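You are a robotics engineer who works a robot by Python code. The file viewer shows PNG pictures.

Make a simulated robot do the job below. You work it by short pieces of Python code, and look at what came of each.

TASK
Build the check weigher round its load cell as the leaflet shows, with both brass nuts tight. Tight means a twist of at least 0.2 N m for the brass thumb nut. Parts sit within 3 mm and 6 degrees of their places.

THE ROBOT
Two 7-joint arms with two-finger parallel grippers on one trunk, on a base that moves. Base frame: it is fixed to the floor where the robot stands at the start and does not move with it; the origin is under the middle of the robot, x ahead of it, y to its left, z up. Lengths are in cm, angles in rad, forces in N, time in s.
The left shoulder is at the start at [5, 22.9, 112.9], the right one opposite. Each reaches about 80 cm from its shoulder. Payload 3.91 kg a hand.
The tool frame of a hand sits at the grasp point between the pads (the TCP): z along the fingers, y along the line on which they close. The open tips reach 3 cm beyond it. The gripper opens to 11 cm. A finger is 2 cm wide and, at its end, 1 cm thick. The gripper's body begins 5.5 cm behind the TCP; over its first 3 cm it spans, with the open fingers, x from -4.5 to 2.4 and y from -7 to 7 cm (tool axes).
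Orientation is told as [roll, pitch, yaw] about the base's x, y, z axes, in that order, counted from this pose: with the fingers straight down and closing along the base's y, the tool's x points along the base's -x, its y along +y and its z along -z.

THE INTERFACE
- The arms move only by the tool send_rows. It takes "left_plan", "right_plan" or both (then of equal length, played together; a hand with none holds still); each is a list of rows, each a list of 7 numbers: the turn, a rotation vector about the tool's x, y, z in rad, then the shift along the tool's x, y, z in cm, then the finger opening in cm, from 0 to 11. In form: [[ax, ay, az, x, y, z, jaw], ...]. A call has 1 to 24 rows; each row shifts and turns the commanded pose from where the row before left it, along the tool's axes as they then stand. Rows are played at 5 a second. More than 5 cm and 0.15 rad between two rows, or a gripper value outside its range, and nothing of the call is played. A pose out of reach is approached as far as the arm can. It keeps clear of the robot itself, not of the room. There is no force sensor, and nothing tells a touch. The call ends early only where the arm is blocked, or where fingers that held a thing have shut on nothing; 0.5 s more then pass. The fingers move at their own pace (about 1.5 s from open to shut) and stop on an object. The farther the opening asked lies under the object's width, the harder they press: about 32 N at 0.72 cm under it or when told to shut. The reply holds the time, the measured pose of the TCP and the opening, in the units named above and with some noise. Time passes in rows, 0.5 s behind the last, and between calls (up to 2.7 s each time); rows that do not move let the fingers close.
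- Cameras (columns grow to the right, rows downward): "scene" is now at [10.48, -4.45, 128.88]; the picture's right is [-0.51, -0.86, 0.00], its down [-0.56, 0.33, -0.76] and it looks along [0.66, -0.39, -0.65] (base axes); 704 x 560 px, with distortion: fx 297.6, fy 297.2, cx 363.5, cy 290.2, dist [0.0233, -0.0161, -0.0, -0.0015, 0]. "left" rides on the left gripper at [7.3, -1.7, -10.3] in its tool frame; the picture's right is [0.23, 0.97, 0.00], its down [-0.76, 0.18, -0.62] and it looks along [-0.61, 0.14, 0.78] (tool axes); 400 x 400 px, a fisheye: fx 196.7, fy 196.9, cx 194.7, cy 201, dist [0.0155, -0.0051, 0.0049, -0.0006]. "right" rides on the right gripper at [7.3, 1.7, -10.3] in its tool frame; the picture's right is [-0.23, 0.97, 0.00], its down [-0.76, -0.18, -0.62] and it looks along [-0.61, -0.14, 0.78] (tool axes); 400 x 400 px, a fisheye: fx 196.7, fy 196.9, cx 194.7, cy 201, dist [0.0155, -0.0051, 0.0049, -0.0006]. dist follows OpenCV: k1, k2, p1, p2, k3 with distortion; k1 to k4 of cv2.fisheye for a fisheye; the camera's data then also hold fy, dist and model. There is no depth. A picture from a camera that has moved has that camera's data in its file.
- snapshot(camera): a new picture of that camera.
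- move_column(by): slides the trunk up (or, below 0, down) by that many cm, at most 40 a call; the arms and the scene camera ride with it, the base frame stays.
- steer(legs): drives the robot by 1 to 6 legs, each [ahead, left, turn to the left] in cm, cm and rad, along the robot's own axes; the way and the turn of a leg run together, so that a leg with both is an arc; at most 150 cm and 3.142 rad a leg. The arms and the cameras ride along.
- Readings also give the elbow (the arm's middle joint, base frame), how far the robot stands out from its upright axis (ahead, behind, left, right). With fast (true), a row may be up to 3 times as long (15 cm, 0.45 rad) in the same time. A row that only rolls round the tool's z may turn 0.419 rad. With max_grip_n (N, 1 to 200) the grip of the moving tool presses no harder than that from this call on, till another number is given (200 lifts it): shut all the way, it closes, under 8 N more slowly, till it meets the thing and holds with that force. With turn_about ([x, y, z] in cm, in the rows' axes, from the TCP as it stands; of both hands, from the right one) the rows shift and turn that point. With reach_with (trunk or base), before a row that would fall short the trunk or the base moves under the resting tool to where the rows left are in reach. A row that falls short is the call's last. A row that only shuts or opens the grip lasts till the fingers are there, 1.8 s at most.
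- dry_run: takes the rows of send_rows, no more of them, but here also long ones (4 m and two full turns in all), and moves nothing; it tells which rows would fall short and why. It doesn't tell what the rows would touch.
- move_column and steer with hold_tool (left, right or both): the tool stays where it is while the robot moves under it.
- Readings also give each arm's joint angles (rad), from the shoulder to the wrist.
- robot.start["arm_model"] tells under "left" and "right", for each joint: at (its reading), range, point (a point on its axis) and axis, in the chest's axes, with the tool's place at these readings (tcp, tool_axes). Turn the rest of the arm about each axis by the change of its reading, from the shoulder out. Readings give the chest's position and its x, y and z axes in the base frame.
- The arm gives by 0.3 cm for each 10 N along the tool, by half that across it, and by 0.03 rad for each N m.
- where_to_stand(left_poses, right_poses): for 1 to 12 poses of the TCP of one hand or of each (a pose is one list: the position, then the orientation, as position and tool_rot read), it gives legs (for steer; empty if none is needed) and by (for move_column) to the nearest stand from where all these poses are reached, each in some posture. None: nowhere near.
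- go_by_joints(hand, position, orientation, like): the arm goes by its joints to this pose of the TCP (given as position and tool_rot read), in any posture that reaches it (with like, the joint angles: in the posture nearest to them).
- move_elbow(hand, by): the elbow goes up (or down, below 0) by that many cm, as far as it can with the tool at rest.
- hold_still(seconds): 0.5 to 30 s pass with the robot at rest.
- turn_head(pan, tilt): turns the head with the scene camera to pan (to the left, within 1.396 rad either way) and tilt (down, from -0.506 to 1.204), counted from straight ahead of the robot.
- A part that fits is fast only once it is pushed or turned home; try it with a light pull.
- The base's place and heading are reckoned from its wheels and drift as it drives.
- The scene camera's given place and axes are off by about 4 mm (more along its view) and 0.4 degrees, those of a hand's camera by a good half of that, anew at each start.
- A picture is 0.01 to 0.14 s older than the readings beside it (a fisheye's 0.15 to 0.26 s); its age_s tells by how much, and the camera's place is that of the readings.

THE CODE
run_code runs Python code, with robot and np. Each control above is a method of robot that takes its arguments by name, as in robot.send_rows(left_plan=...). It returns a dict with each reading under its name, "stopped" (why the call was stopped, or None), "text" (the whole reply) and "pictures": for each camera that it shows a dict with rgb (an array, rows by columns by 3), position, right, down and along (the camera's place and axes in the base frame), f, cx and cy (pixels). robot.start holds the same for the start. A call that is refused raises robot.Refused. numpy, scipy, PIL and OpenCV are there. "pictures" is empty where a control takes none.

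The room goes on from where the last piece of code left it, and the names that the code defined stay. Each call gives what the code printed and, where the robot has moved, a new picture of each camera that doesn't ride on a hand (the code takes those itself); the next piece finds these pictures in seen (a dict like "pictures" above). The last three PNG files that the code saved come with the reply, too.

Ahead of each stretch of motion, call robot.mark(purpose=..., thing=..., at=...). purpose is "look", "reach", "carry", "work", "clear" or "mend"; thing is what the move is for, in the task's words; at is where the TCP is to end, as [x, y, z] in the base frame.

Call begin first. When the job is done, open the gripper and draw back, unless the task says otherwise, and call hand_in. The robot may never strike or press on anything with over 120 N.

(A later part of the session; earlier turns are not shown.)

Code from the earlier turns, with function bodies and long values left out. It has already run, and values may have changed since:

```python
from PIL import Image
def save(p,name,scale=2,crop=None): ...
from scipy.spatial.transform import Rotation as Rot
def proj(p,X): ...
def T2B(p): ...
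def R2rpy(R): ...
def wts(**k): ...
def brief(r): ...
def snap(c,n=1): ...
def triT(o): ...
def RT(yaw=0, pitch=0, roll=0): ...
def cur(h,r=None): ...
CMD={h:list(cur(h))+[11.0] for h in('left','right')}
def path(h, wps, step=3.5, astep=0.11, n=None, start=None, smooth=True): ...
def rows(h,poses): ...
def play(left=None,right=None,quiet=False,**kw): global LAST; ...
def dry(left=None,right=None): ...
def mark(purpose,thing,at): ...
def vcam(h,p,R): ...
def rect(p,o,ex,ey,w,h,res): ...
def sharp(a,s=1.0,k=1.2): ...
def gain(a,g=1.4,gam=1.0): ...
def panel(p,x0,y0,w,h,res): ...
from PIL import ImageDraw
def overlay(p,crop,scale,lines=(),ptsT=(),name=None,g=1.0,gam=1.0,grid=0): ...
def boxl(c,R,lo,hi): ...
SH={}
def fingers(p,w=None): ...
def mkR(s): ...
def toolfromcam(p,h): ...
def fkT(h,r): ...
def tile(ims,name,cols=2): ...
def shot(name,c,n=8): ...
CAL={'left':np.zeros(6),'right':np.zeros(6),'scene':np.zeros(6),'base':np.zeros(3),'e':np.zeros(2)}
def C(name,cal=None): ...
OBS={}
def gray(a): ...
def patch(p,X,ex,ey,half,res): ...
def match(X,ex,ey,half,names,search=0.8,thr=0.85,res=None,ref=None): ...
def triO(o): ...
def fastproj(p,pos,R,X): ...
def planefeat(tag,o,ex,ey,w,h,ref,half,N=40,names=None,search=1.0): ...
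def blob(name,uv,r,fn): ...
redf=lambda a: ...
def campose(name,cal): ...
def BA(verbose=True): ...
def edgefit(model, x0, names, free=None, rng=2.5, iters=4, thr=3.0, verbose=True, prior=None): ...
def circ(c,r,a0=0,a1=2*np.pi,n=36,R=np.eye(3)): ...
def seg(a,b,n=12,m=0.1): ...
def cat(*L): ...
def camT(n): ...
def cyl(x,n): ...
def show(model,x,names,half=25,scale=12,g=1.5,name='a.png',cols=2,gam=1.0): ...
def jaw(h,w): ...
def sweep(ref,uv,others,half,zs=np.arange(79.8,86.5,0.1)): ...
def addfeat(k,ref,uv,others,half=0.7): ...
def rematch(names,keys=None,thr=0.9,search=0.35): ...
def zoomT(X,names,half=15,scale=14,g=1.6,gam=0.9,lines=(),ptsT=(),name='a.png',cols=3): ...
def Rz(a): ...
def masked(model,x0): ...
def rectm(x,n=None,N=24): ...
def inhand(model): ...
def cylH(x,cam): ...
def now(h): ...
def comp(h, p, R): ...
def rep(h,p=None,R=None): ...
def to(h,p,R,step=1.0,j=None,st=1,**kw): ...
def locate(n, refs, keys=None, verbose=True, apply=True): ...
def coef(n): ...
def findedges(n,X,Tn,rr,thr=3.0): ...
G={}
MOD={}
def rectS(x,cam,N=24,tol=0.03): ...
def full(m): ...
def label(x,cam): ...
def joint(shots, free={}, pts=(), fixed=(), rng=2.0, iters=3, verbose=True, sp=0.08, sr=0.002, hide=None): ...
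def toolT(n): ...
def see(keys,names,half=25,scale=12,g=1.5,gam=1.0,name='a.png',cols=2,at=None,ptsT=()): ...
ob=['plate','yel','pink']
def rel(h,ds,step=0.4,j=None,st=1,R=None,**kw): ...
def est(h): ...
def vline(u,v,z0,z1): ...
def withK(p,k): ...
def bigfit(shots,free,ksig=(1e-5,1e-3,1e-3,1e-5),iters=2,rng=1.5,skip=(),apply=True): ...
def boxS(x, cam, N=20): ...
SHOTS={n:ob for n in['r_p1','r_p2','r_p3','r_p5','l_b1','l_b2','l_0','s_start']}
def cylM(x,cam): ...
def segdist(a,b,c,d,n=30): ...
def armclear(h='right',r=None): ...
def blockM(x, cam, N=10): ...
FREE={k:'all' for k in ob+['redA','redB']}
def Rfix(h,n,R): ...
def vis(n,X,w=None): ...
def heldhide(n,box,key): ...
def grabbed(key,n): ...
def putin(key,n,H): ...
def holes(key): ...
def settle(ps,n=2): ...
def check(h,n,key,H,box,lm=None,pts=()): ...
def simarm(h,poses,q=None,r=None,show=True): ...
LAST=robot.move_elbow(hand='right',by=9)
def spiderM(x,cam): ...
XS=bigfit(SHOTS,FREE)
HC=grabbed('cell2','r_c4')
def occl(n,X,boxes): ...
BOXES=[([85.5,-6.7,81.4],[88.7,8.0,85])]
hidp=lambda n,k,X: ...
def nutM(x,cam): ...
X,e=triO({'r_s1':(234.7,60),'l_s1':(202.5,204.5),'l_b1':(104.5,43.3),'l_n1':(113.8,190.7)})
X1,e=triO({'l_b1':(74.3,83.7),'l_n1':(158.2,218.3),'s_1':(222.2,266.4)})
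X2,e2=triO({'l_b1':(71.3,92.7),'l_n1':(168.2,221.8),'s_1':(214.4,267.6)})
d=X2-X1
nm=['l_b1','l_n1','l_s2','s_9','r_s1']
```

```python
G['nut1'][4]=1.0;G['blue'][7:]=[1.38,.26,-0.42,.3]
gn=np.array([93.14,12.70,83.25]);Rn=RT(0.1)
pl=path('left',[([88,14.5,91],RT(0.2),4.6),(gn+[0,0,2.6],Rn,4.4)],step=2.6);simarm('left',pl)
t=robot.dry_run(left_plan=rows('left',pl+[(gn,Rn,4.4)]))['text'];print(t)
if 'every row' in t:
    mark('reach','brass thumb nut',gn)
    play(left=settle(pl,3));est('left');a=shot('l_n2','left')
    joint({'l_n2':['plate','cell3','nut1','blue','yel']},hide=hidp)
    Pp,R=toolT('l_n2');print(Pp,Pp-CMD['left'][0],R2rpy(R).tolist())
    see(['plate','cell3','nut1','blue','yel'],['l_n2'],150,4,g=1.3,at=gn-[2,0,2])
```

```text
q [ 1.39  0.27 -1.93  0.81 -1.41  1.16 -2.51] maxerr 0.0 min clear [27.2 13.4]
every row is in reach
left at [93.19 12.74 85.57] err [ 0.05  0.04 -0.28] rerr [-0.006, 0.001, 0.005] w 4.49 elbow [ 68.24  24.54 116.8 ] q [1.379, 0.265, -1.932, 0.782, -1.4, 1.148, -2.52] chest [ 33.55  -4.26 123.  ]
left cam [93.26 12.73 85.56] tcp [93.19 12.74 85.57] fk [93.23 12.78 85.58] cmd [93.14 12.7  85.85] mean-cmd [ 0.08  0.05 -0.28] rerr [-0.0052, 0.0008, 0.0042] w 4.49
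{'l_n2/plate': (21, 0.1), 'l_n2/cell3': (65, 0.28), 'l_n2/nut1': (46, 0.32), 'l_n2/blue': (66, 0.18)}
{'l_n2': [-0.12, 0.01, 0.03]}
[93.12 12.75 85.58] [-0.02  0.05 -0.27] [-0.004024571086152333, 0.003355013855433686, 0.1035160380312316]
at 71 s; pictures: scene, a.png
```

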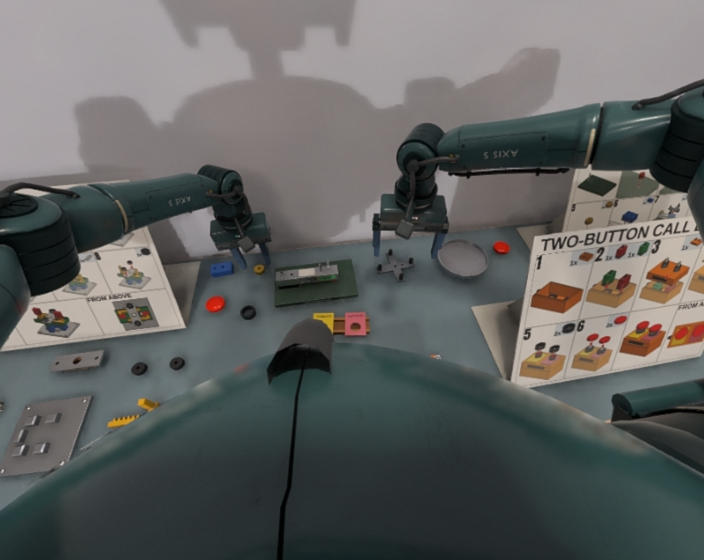

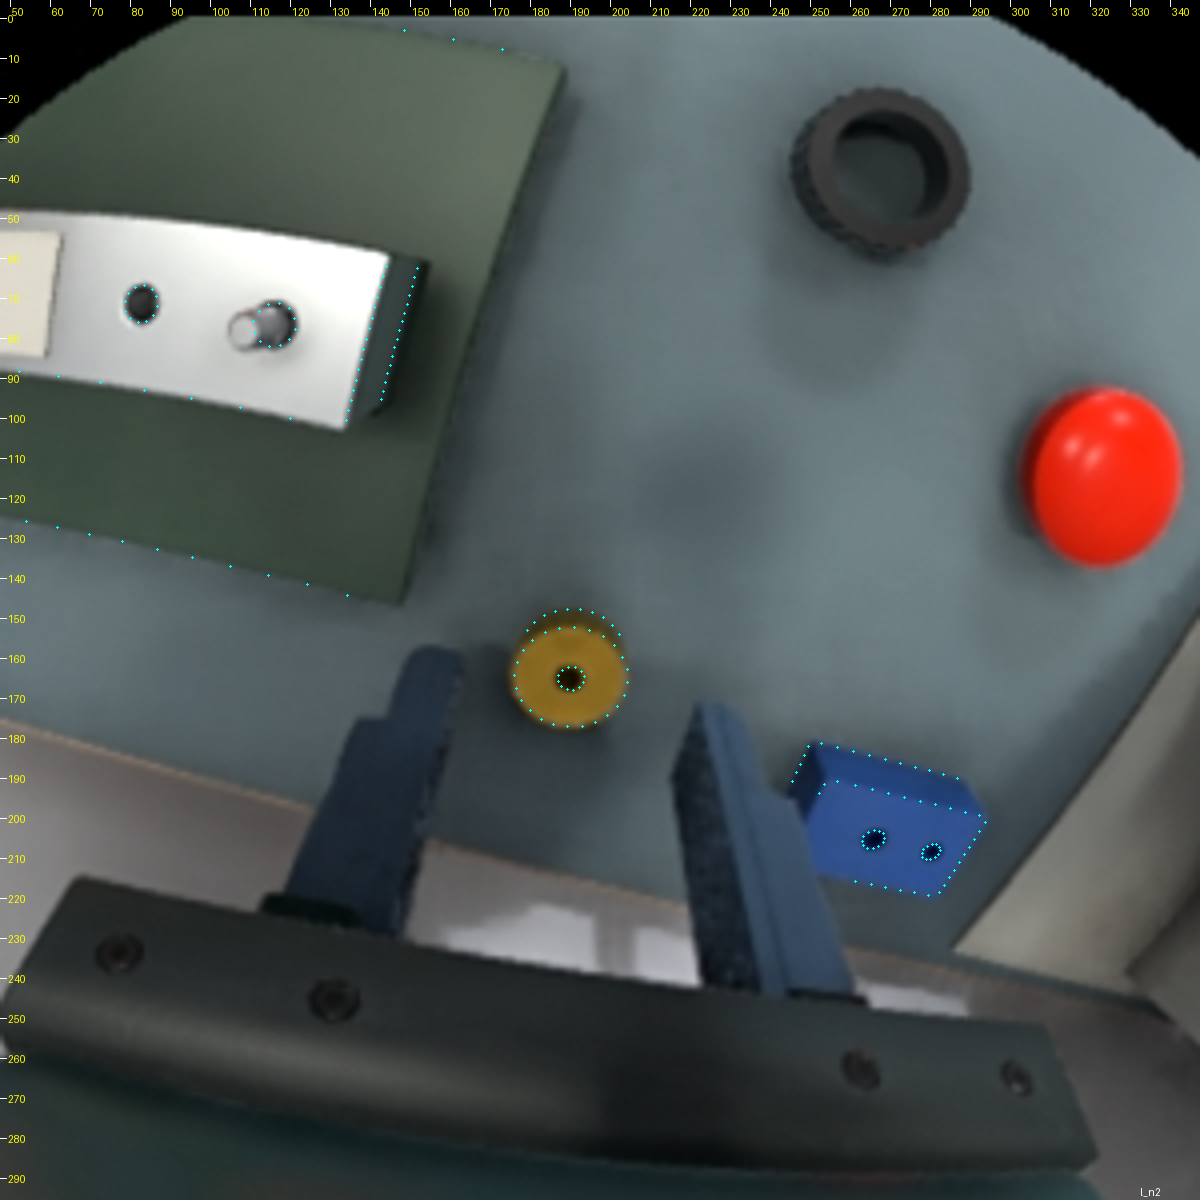

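```python
OBS['studt']['l_n2']=(108.1,78.3)
SHOTS.update({'l_n2':['plate','cell3','nut1','blue'],'l_n1c':['yel','cell3','blue'],'r_x1':['yel','pink','spider','cell3'],'r_s1':['yel','nut1'],'l_b1':ob+['black','nut1','blue'],'l_s2':['yel','pink','stop','blue']})
FREE.update({'cell3':[0,1,2,3],'nut1':[0,1,2,3,5],'blue':[0,1,2,3,4,7,9]})
import io,contextlib
def quietfit(keys):
    global XS
    b=io.StringIO()
    with contextlib.redirect_stdout(b): XS=bigfit(SHOTS,FREE)
    for l in b.getvalue().split('\n'):
        if l.split(' ')[0] in keys or 'offset' in l: print(l)
quietfit(['cost','cell3','nut1','blue','plate']);print(XS['studt'])
Pp,R=toolT('l_n2');print(Pp)
g=CMD['left'][0]+np.r_[G['nut1'][:2],G['nut1'][2]+2.3]-Pp;Rg=Rfix('left','l_n2',Rn);print(g)
play(left=path('left',[(g,Rg,3.8)],step=0.9)+[(g,Rg,0.0)]*2,max_grip_n=16);est('left')
a=shot('l_n3','left');MOD['nutH']=nutM;G['nutH']=G['nut1'].copy()
joint({'l_n3':['plate','cell3','nutH','blue']},{'nutH':[0,1]},hide=hidp)
Pp,R=toolT('l_n3');print(Pp,R2rpy(R).tolist(),(G['nutH'][:3]-Pp)@R)
see(['nutH'],['l_n3'],35,10,g=1.6)
```

```text
cost 1171.6352764186681 75.45290635233845
left offset in tool [ 0.61  0.15 -0.18]
right offset in tool [-0.11  0.14  0.04]
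plate [87.107, -0.752, 81.312, 0.009, 5.477, 9.469, 1.075] sd [0.02, 0.02, 0.04, 0.0, 0.01, 0.01, 0.01]
cell3 [87.049, 0.729, 84.727, -3.134, 1.31, 7.009, 2.1, -3.409, 0.285, -5.623, 0.323] sd [0.02, 0.02, 0.05, 0.0]
nut1 [93.069, 12.639, 81.114, 1.213, 1.0, 0.287] sd [0.07, 0.03, 0.15, 0.01, 0.01]
blue [94.467, 21.561, 81.479, 0.089, 1.424, 2.41, 1.64, 1.393, 0.26, -0.406, 0.3] sd [0.04, 0.04, 0.07, 0.0, 0.01, 0.02, 0.02]
[87.04  6.28 85.71]
[93.15 12.77 85.53]
[93.06 12.57 83.73]
left at [93.05 12.51 83.53] err [-0.   -0.06 -0.2 ] rerr [-0.003, 0.003, -0.002] w 2.38 elbow [ 68.31  23.77 115.31] q [1.337, 0.23, -1.934, 0.721, -1.408, 1.127, -2.548] chest [ 33.55  -4.26 123.  ]
left cam [93.14 12.61 83.46] tcp [93.05 12.51 83.53] fk [93.1  12.51 83.61] cmd [93.06 12.57 83.73] mean-cmd [ 0.04 -0.03 -0.2 ] rerr [-0.0031, 0.001, -0.0028] w 2.38
{'l_n3/plate': (35, 0.15), 'l_n3/cell3': (61, 0.27), 'l_n3/nutH': (37, 0.19), 'l_n3/blue': (84, 0.12)}
nutH [93.072, 12.606, 81.114, 1.213, 1.0, 0.287]
{'l_n3': [-0.03, 0.03, 0.12]}
[93.12 12.6  83.57] [6.426935664193001e-05, -0.0005585369445655353, 0.09329861089847652] [0.05 0.01 2.46]
at 73 s; pictures: scene, a.png
```

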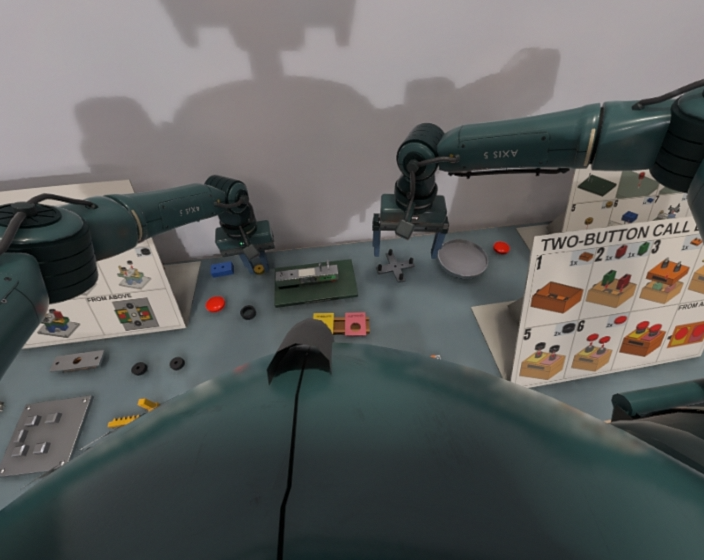

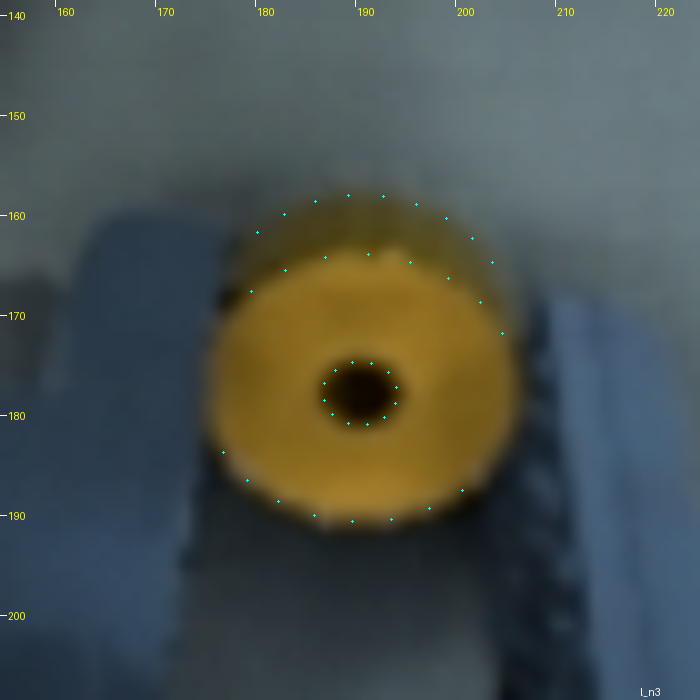

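```python
nm=['r_s1','l_s1','l_b1','l_n2','s_9','r_x1']
joint({'r_s1':['plate','yel','blue'],'l_s1':ob+['stop'],'s_9':['plate','pink','cell3']},hide=lambda n,k,X:heldhide('r_s1',[190,170,36,70],'')(n,k,X)|heldhide('l_s1',[190,175,35,26],'')(n,k,X)|(hidp(n,k,X) if n=='s_9' else False))
G['nut1'][:3]=[93.14,12.70,80.92]
joint({n:['nut1'] for n in nm},{'nut1':[0,1,2,3,5]},fixed=nm,hide=heldhide('l_s1',[190,175,35,22],''))
G['nutH']=G['nut1'].copy();joint({'l_n3':['nutH']},{'nutH':[0,1,3,4]},fixed=['l_n3']);print((G['nutH'][:3]-Pp)@R)
```

```text
{'r_s1/plate': (26, 0.52), 'r_s1/yel': (48, 0.13), 'r_s1/blue': (25, 0.12), 'l_s1/plate': (40, 0.11), 'l_s1/yel': (53, 0.0), 'l_s1/pink': (11, 0.1), 'l_s1/stop': (34, 0.1), 's_9/plate': (90, 0.15), 's_9/pink': (56, 0.13), 's_9/cell3': (101, 0.17)}
{'r_s1': [0.11, 0.04, -0.09], 'l_s1': [0.0, 0.02, 0.05], 's_9': [-0.04, -0.0, 0.04]}
{'r_s1/nut1': (42, 0.13), 'l_s1/nut1': (37, 0.31), 'l_b1/nut1': (42, 0.1), 'l_n2/nut1': (46, 0.15), 's_9/nut1': (44, 0.24), 'r_x1/nut1': (33, 0.16)}
nut1 [93.065, 12.641, 81.112, 1.208, 1.0, 0.283]
{}
{'l_n3/nutH': (37, 0.2)}
nutH [93.08, 12.61, 81.112, 1.212, 1.049, 0.283]
{}
[0.04 0.01 2.46]
at 73 s; pictures: none, as the robot has not moved
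```

```python
HN=(G['nutH'][:3]-Pp)@R
ST=np.array([87.04,6.29]);hv=np.r_[ST-[0.0,0.03],90.2]
def roll(h,p,R,ang,j,stp=0.41):
    n=int(np.ceil(abs(ang)/stp));return [(np.array(p),R@Rz(-ang*(i+1)/n),j) for i in range(n)]   # ang: yaw change seen from above
pl=path('left',[(g+[-0.2,-0.2,4],RT(0.12)),([91.5,11,90.5],RT(0.3)),([88,7.2,91],RT(0.9)),(hv,RT(1.3))],step=2.2,astep=.145)
pl+=roll('left',hv,RT(1.3),3.7,0.0);print(len(pl));simarm('left',pl)
t=robot.dry_run(left_plan=rows('left',pl))['text'];print(t)
def checkn(h,n,lm,key='nutH'):
    shot(n,h);joint({n:lm},hide=lambda m,k,X:heldhide(n,[190,175,20,22],key)(m,k,X)|hidp(m,k,X),verbose=False)
    Pp,R=toolT(n);G[key][:3]=Pp+R@HN;joint({n:[key]},{key:[0,1]},fixed=[n],verbose=False)
    print(n,'tool',Pp,np.round(R2rpy(R),4).tolist(),'tool-cmd',Pp-CMD[h][0],'dyaw',round(Rot.from_matrix(R@CMD[h][1].T).as_rotvec()[2],4),'nut',G[key][:3],'inhand',(G[key][:3]-Pp)@R)
if 'every row' in t:
    mark('carry','brass thumb nut',np.r_[ST,89.1])
    play(left=settle(pl,3));est('left');LM=ob+['cell3','blue'];checkn('left','l_n4',LM)
    see(LM+['nutH'],['l_n4'],130,4,g=1.3,at=np.r_[ST,87])
```

```text
21
q [ 1.67  0.25 -2.23  1.25 -1.24  1.01  2.73] maxerr 0.0 min clear [27.2 13.6]
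every row is in reach
left at [87.09  6.17 90.  ] err [ 0.05 -0.09 -0.2 ] rerr [-0.003, -0.002, -0.003] w 2.38 elbow [ 69.1   24.53 124.96] q [1.676, 0.244, -2.255, 1.248, -1.218, 0.993, 2.721] chest [ 33.57  -4.31 122.84]
left cam [87.1   6.37 89.93] tcp [87.09  6.17 90.  ] fk [87.08  6.23 90.01] cmd [87.04  6.26 90.2 ] mean-cmd [ 0.05  0.   -0.22] rerr [-0.0009, -0.0018, -0.0037] w 2.38
l_n4 tool [87.09  6.33 90.03] [0.0035, -0.005, -1.2839] tool-cmd [ 0.05  0.07 -0.17] dyaw -0.0007 nut [87.11  6.38 87.56] inhand [0.05 0.03 2.46]
at 78 s; pictures: scene, a.png
```

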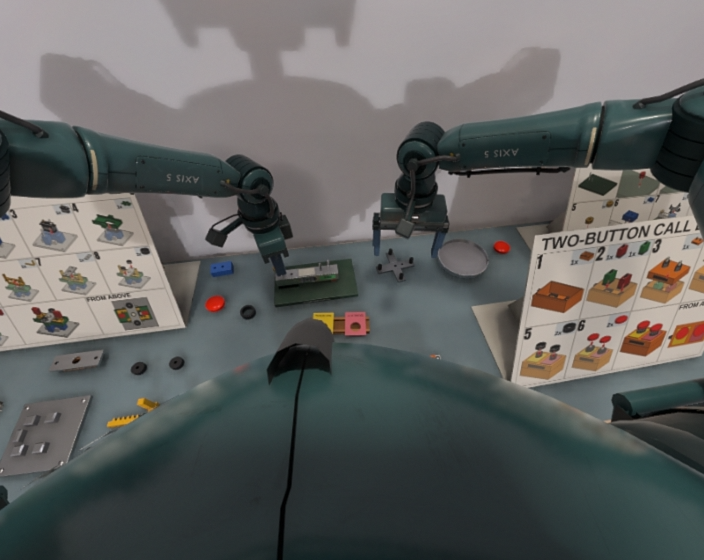

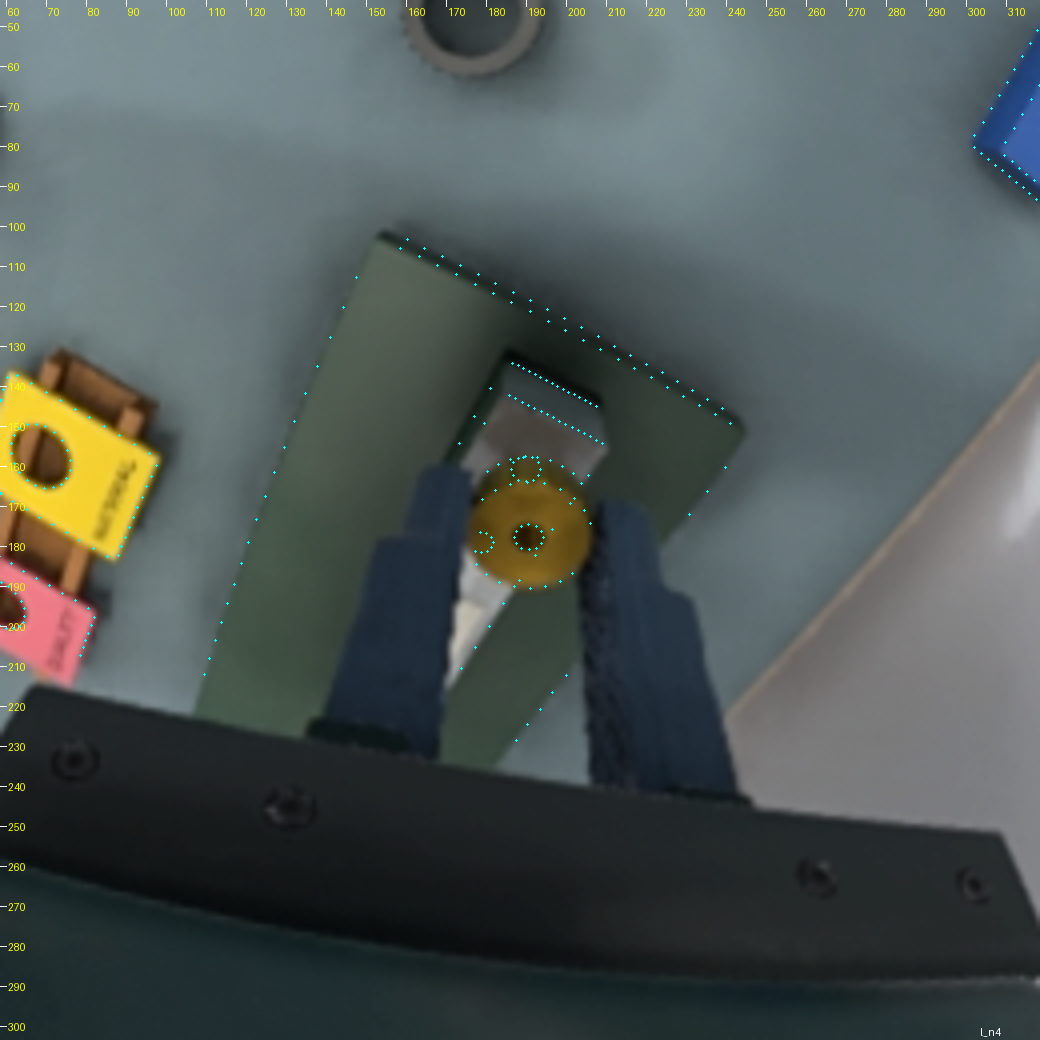

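```python
rel('left',[[-0.06,-0.08,-0.5],[0,0,-0.65]],step=0.25,st=2)
checkn('left','l_n5',LM)
b=shot('r_x2','right');CAL['@r_x2']=CAL['@r_x1']
see(['nutH'],['l_n5','r_x2'],30,10,g=1.5,at=np.r_[ST,86])
```

```text
left cam [87.08  6.21 88.9 ] tcp [86.86  6.12 89.07] fk [87.02  6.08 88.89] cmd [86.98  6.18 89.05] mean-cmd [ 0.01 -0.04 -0.1 ] rerr [-0.0014, -0.0003, -0.0042] w 2.37
l_n5 tool [87.03  6.2  88.91] [0.0013, -0.0034, -1.287] tool-cmd [ 0.05  0.02 -0.14] dyaw -0.0038 nut [87.03  6.27 86.45] inhand [0.07 0.01 2.46]
at 80 s; pictures: scene, a.png
```

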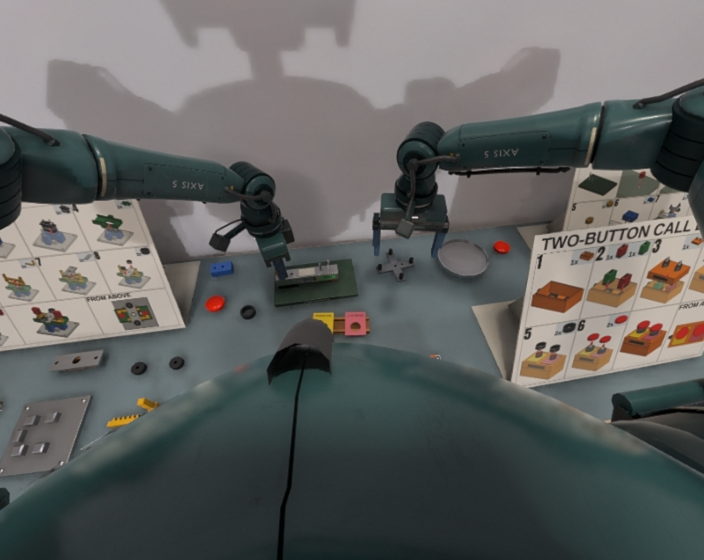

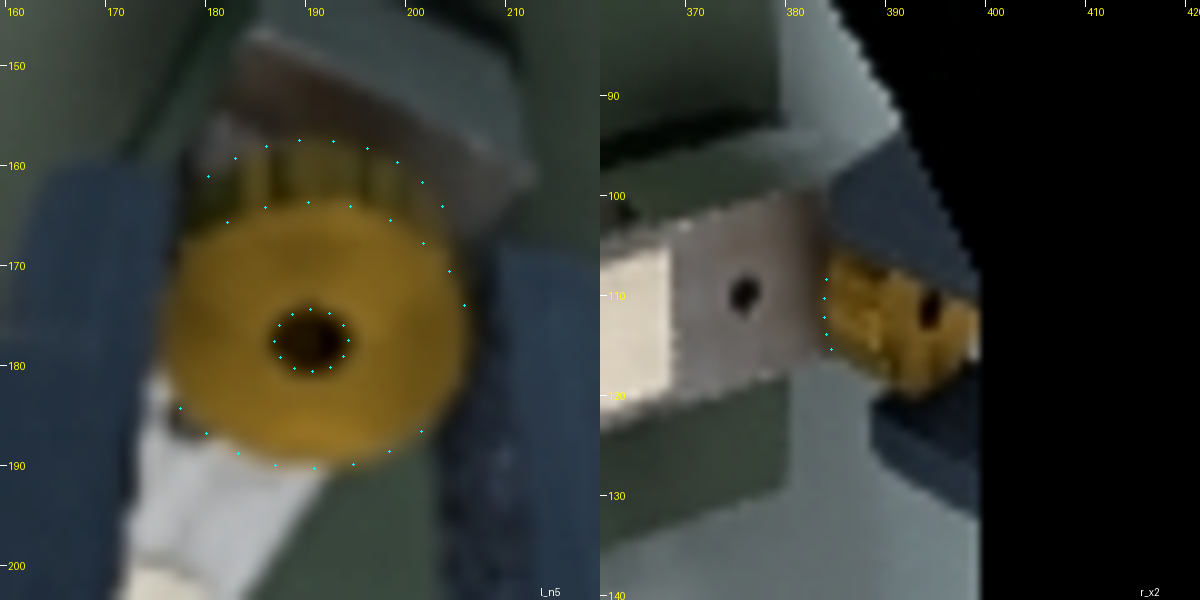

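```python
mark('work','brass thumb nut',np.r_[ST,88.2])
rel('left',[[0,0.02,-0.22]],step=0.25,st=2)
checkn('left','l_n6',LM)
```

```text
left cam [87.08  6.21 88.9 ] tcp [86.87  6.13 89.07] fk [87.01  6.23 88.82] cmd [86.98  6.2  88.83] mean-cmd [ 0.01 -0.01  0.1 ] rerr [-0.0024, 0.0006, -0.0035] w 2.37
l_n6 tool [87.04  6.21 88.91] [0.0006, -0.0044, -1.2868] tool-cmd [0.06 0.01 0.08] dyaw -0.0036 nut [87.03  6.27 86.45] inhand [0.07 0.01 2.46]
at 80 s; pictures: scene
```

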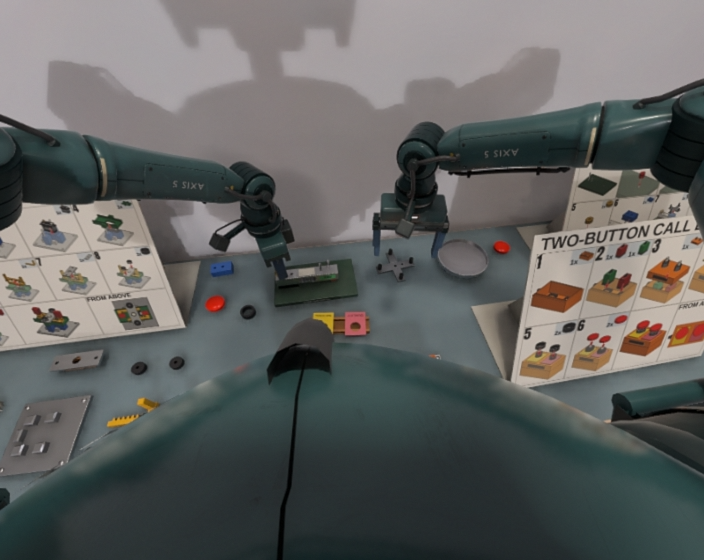

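```python
def screw(h,ang,off=(0,0,0),dz=0.0,j=0.0,stp=0.41,start=None):
    p,R=(start or CMD[h])[:2];off=np.array([off[0],off[1],0.]);c=p+R@off;n=int(np.ceil(abs(ang)/stp));out=[]
    for i in range(n):
        Q=R@Rz(-ang*(i+1)/n);out.append((c-Q@off+[0,0,dz*(i+1)/n],Q,j))
    return out
print(R2rpy(CMD['left'][1]).tolist(),LAST['left_joint angles'])
try:
    play(left=settle(screw('left',-5.5,off=(0.06,0.01),dz=-0.06,stp=0.33),3))
    est('left');checkn('left','l_n7',LM)
    see(['nutH']+LM,['l_n7'],80,6,g=1.5,at=np.r_[ST,86])
except robot.Refused as e: print(e)
```

```text
[0.0, 0.0, -1.2831853071795867] [1.649, 0.234, -2.257, 1.225, -1.223, 0.981, 2.714]
left at [87.11  6.31 88.81] err [0.09 0.08 0.04] rerr [0.0, 0.0, 0.001] w 2.33 elbow [ 68.35  26.45 120.03] q [1.494, 0.321, -1.967, 1.222, -1.492, 1.152, -2.738] chest [ 33.49  -4.27 122.93]
left cam [87.1   6.3  88.79] tcp [87.11  6.31 88.81] fk [87.    6.24 88.79] cmd [87.02  6.22 88.77] mean-cmd [0.05 0.06 0.03] rerr [0.0, 0.0002, -0.0004] w 2.33
l_n7 tool [87.07  6.27 88.81] [-0.0019, 0.0008, -0.501] tool-cmd [0.05 0.05 0.04] dyaw -0.001 nut [87.05  6.29 86.35] inhand [0.02 0.02 2.46]
at 84 s; pictures: scene, a.png
```

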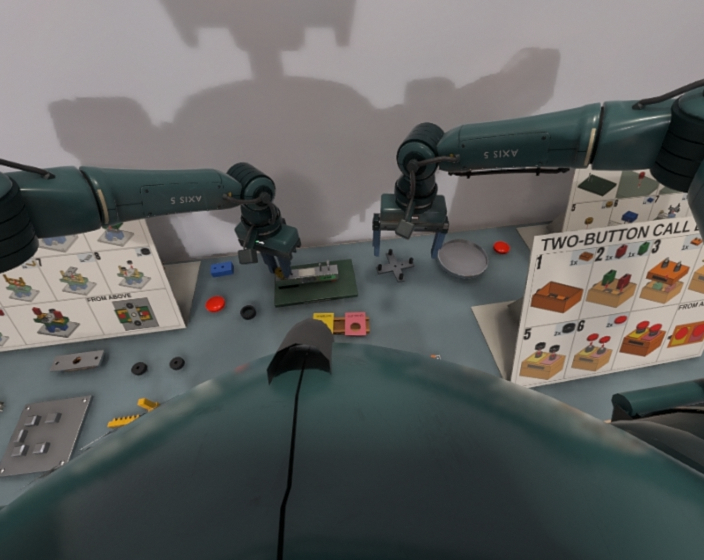

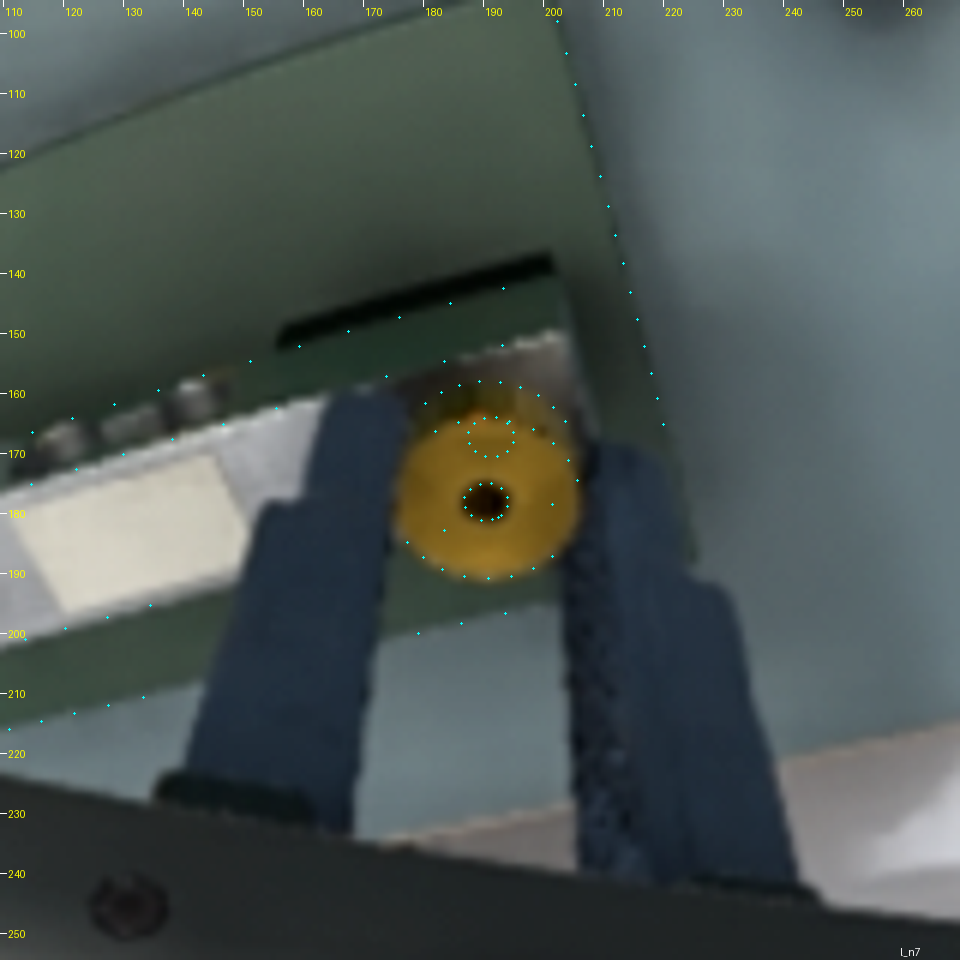

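```python
def nutz(h,n,lm,axis,key='nutH'):
    shot(n,h,6);joint({n:lm},hide=lambda m,k,X:heldhide(n,[190,175,20,22],key)(m,k,X)|hidp(m,k,X),verbose=False)
    Pp,R=toolT(n);c=C(n)
    # start from the dark hole in the picture
    u,v=proj(c,T2B(np.r_[axis,G[key][2]]));G[key][:2]=axis
    joint({n:[key]},{key:[0,1]},fixed=[n],verbose=False,rng=2.5)
    o=camT(n);d=G[key][:3]-o;t=((axis-o[:2])@d[:2])/(d[:2]@d[:2]);X=o+t*d;G[key][:3]=X
    print(n,'tool',Pp,'tool-cmd',Pp-CMD[h][0],'dyaw',round(Rot.from_matrix(R@CMD[h][1].T).as_rotvec()[2],4),'nut top',np.round(X,3).tolist(),'w',LAST[h+'_width'],'q7',LAST[h+'_joint angles'][6],'t',LAST['time'])
    return X[2]
def windback(h,c,ang=5.5,w=3.3,st=3):
    p,R,_=CMD[h];ps=[(p,R,w)]+[(p+(c-p)*min(1,(i+1)/4),Q,w) for i,(_,Q,_) in enumerate(screw(h,ang))]
    play(**{h:settle(ps,st)},quiet=True)
cc=np.array([86.99,6.24,88.72])
windback('left',cc)
nutz('left','l_n8',LM,ST)
see(['nutH'],['l_n8'],40,10,g=1.5,at=np.r_[ST,86])
```

```text
l_n8 tool [87.13  6.29 88.67] tool-cmd [ 0.14  0.05 -0.05] dyaw 0.0034 nut top [87.037, 6.288, 86.37] w 3.35 q7 2.716 t 88.3
at 88 s; pictures: scene, a.png
```

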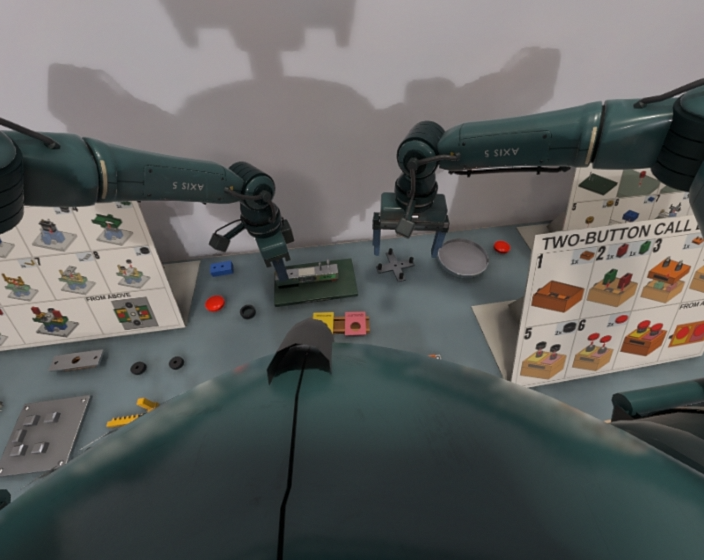

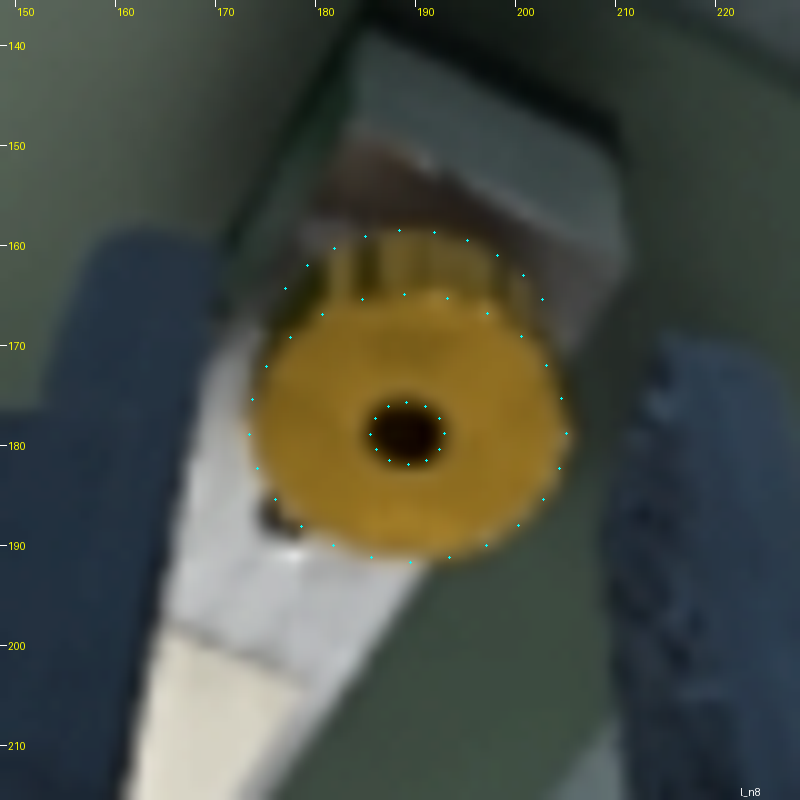

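```python
def stroke(h,c,ang,dz=-0.13,st=1,stp=0.41,**kw):
    R=CMD[h][1];ps=[(c,R,CMD[h][2]),(c,R,0.0)]+screw(h,-ang,dz=dz,start=(c,R),stp=stp)
    r=play(**{h:settle(ps,st)},quiet=True,**kw);a,A=now(h);print('  stroke end w',r[h+'_width'],'q7',r[h+'_joint angles'][6],'now-cmd',a-CMD[h][0],'dyaw',round(Rot.from_matrix(A@CMD[h][1].T).as_rotvec()[2],4),r['stopped'])
cc=np.array([86.96,6.24,88.64]);zs=[86.37];ang=5.6
for i in range(2):
    stroke('left',cc,ang);cc=cc-[0,0,0.1];ang=5.7
    windback('left',cc,ang);G['nutH'][2]=zs[-1]-0.1
    zs.append(nutz('left',f'l_t{i}',LM,ST))
print(zs);see(['nutH']+LM,['l_t1'],70,6,g=1.5,at=np.r_[ST,86])
```

```text
stroke end w 2.38 q7 -2.843 now-cmd [ 0.02  0.   -0.16] dyaw -0.0043 None
l_t0 tool [86.99  6.32 88.39] tool-cmd [ 0.03  0.08 -0.15] dyaw -0.0009 nut top [87.015, 6.274, 86.292] w 3.3 q7 2.813 t 96.7
  stroke end w 2.38 q7 -2.845 now-cmd [-0.02  0.08 -0.11] dyaw -0.0016 None
l_t1 tool [86.95  6.27 88.35] tool-cmd [-0.01  0.03 -0.09] dyaw 0.0049 nut top [87.023, 6.278, 86.197] w 3.29 q7 2.831 t 104.9
[86.37, np.float64(86.29226684431774), np.float64(86.19703627850842)]
at 105 s; pictures: scene, a.png
```

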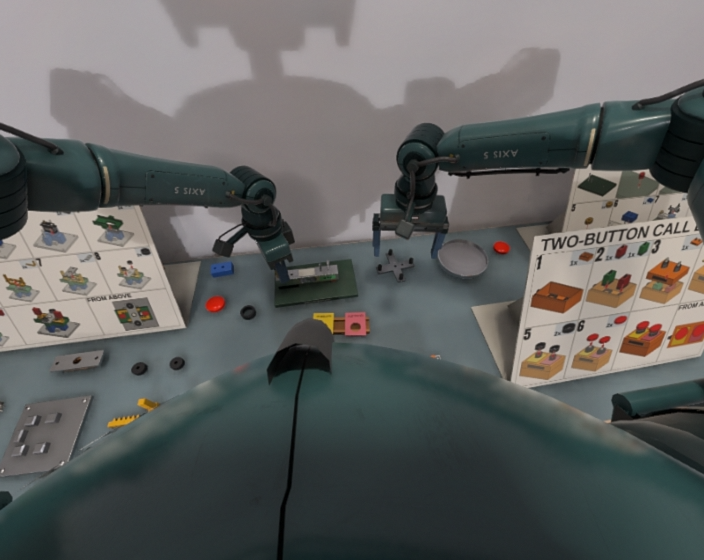

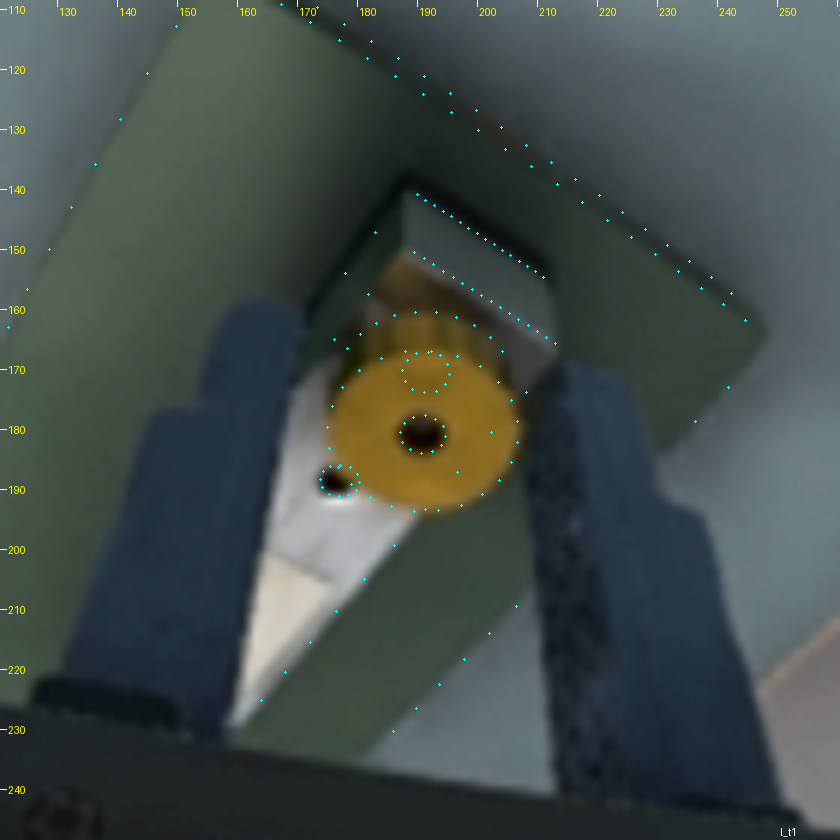

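```python
def platemove(n):
    old=np.array(G['plate']);joint({n:['plate']},{'plate':[0,1,3]},fixed=[n],verbose=False,hide=hidp);d=G['plate']-old;G['plate']=old;print('  plate shift',np.round(d[[0,1,3]],3).tolist());return d
cc=cc+[0.02,0,0]
for i in range(2,5):
    stroke('left',cc,5.7,dz=-0.1,max_grip_n=8);cc=cc-[0,0,0.09]
    windback('left',cc,5.7);G['nutH'][2]=zs[-1]-0.09
    zs.append(nutz('left',f'l_t{i}',LM,ST));d=platemove(f'l_t{i}')
    if zs[-2]-zs[-1]<0.04 or abs(d[3])>0.01: break
print(np.round(zs,3).tolist());see(['nutH']+LM,[f'l_t{i}'],70,6,g=1.5,at=np.r_[ST,86])
```

```text
stroke end w 2.37 q7 -2.848 now-cmd [ 0.01  0.04 -0.18] dyaw -0.0068 None
l_t2 tool [86.99  6.34 88.22] tool-cmd [ 0.01  0.1  -0.13] dyaw 0.0041 nut top [87.024, 6.28, 86.095] w 3.26 q7 2.824 t 113.1
  plate shift [-0.026, 0.015, 0.006]
  stroke end w 2.47 q7 -2.848 now-cmd [ 0.01  0.02 -0.37] dyaw -0.004 None
l_t3 tool [87.09  6.28 88.1 ] tool-cmd [ 0.11  0.04 -0.16] dyaw 0.0004 nut top [87.029, 6.283, 86.042] w 3.33 q7 2.819 t 121.3
  plate shift [-0.041, 0.019, 0.005]
  stroke end w 2.48 q7 -2.847 now-cmd [ 0.06  0.04 -0.09] dyaw -0.0015 None
l_t4 tool [86.96  6.33 87.91] tool-cmd [-0.02  0.09 -0.26] dyaw 0.0061 nut top [87.032, 6.285, 86.022] w 3.25 q7 2.833 t 129.5
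  plate shift [-0.038, 0.014, 0.002]
[86.37, 86.292, 86.197, 86.095, 86.042, 86.022]
at 130 s; pictures: scene, a.png
```

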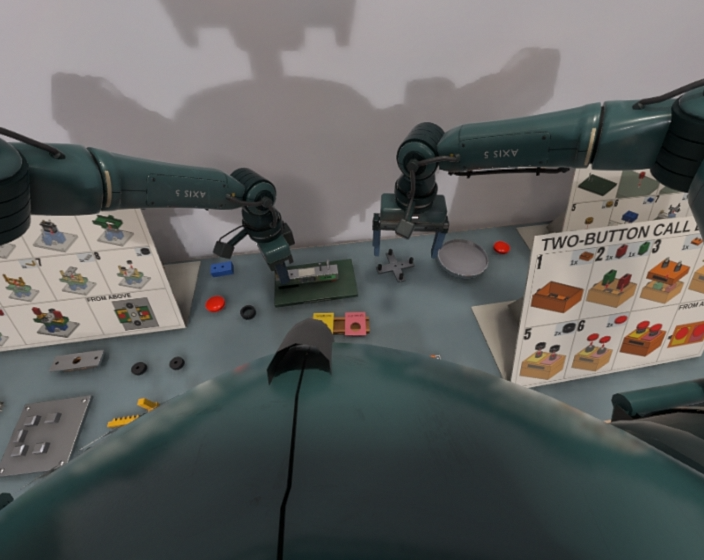

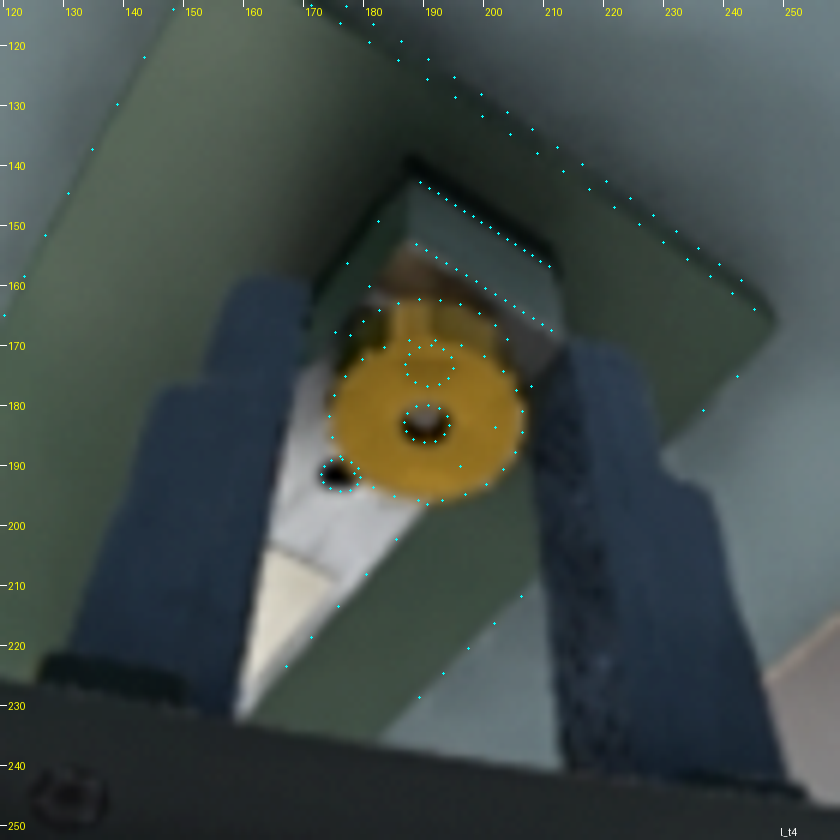

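```python
def yawT(n): return R2rpy(toolT(n)[1])[2]
cc=np.array([86.99,6.23,88.3]);R=CMD['left'][1]
play(left=[(cc,R,3.3),(cc,R,0.0),(cc,R,0.0),(cc,R,0.0)],quiet=True,max_grip_n=20)
nutz('left','l_u0',LM,ST)
play(left=screw('left',-0.75,stp=0.15),quiet=True);print(LAST['stopped'],LAST['left_width'],LAST['left_joint angles'],Rot.from_matrix(now('left')[1]@CMD['left'][1].T).as_rotvec().tolist())
LAST=robot.hold_still(seconds=0.5)
nutz('left','l_u1',LM,ST);platemove('l_u1')
see(['nutH'],['l_u0','l_u1'],30,11,g=1.7,at=np.r_[ST,86])
```

```text
l_u0 tool [86.98  6.33 88.03] tool-cmd [-0.01  0.1  -0.27] dyaw 0.003 nut top [87.022, 6.278, 86.051] w 2.38 q7 2.833 t 130.8
None 2.42 [1.573, 0.269, -2.145, 1.21, -1.342, 1.04, 2.086] [0.0005085983723488224, 0.002991199714320388, -0.0033263047218324163]
l_u1 tool [87.01  6.26 88.06] tool-cmd [ 0.02  0.03 -0.24] dyaw -0.0025 nut top [87.02, 6.293, 86.101] w 2.42 q7 2.086 t 132.8
  plate shift [0.017, 0.014, 0.004]
at 133 s; pictures: scene, a.png
```

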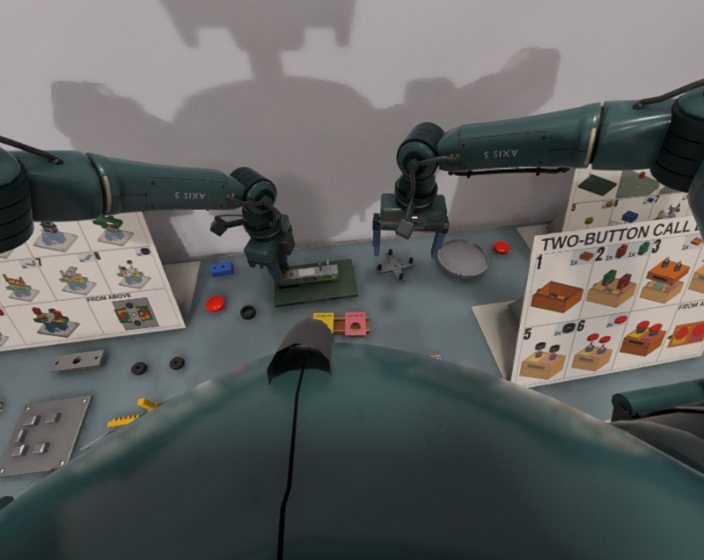

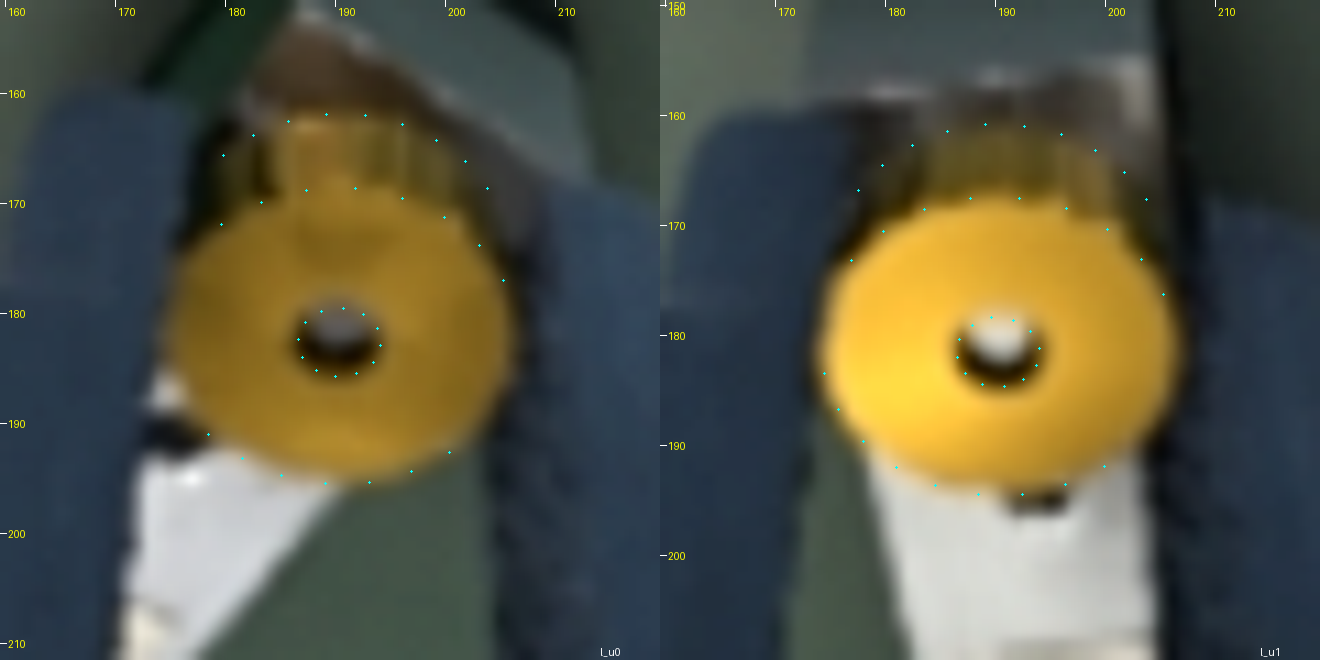

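```python
ims=[]
for n in['l_t0','l_t1','l_t2','l_t3','l_t4','l_u0','l_u1']:
    a=rect(C(n),[ST[0]+2,ST[1]+2.6,86.0],[-1,0,0],[0,-1,0],4,4.4,0.011);im=Image.fromarray(gain(a,1.8,.8));ImageDraw.Draw(im).text((5,5),n);d=ImageDraw.Draw(im);c=(2/.011,2.6/.011);r=1.21/.011;d.ellipse([c[0]-r,c[1]-r,c[0]+r,c[1]+r],outline=(0,255,255));ims.append(im)
b=shot('r_x2','right',16);u,v=proj(b,T2B(np.r_[ST,85.3])).astype(int)
ims.append(overlay(b,(u-15,v-16,u+15,v+16),12,g=1.6,gam=.8))
tile(ims,'a.png',4)
```

```text
at 133 s; pictures: a.png
```

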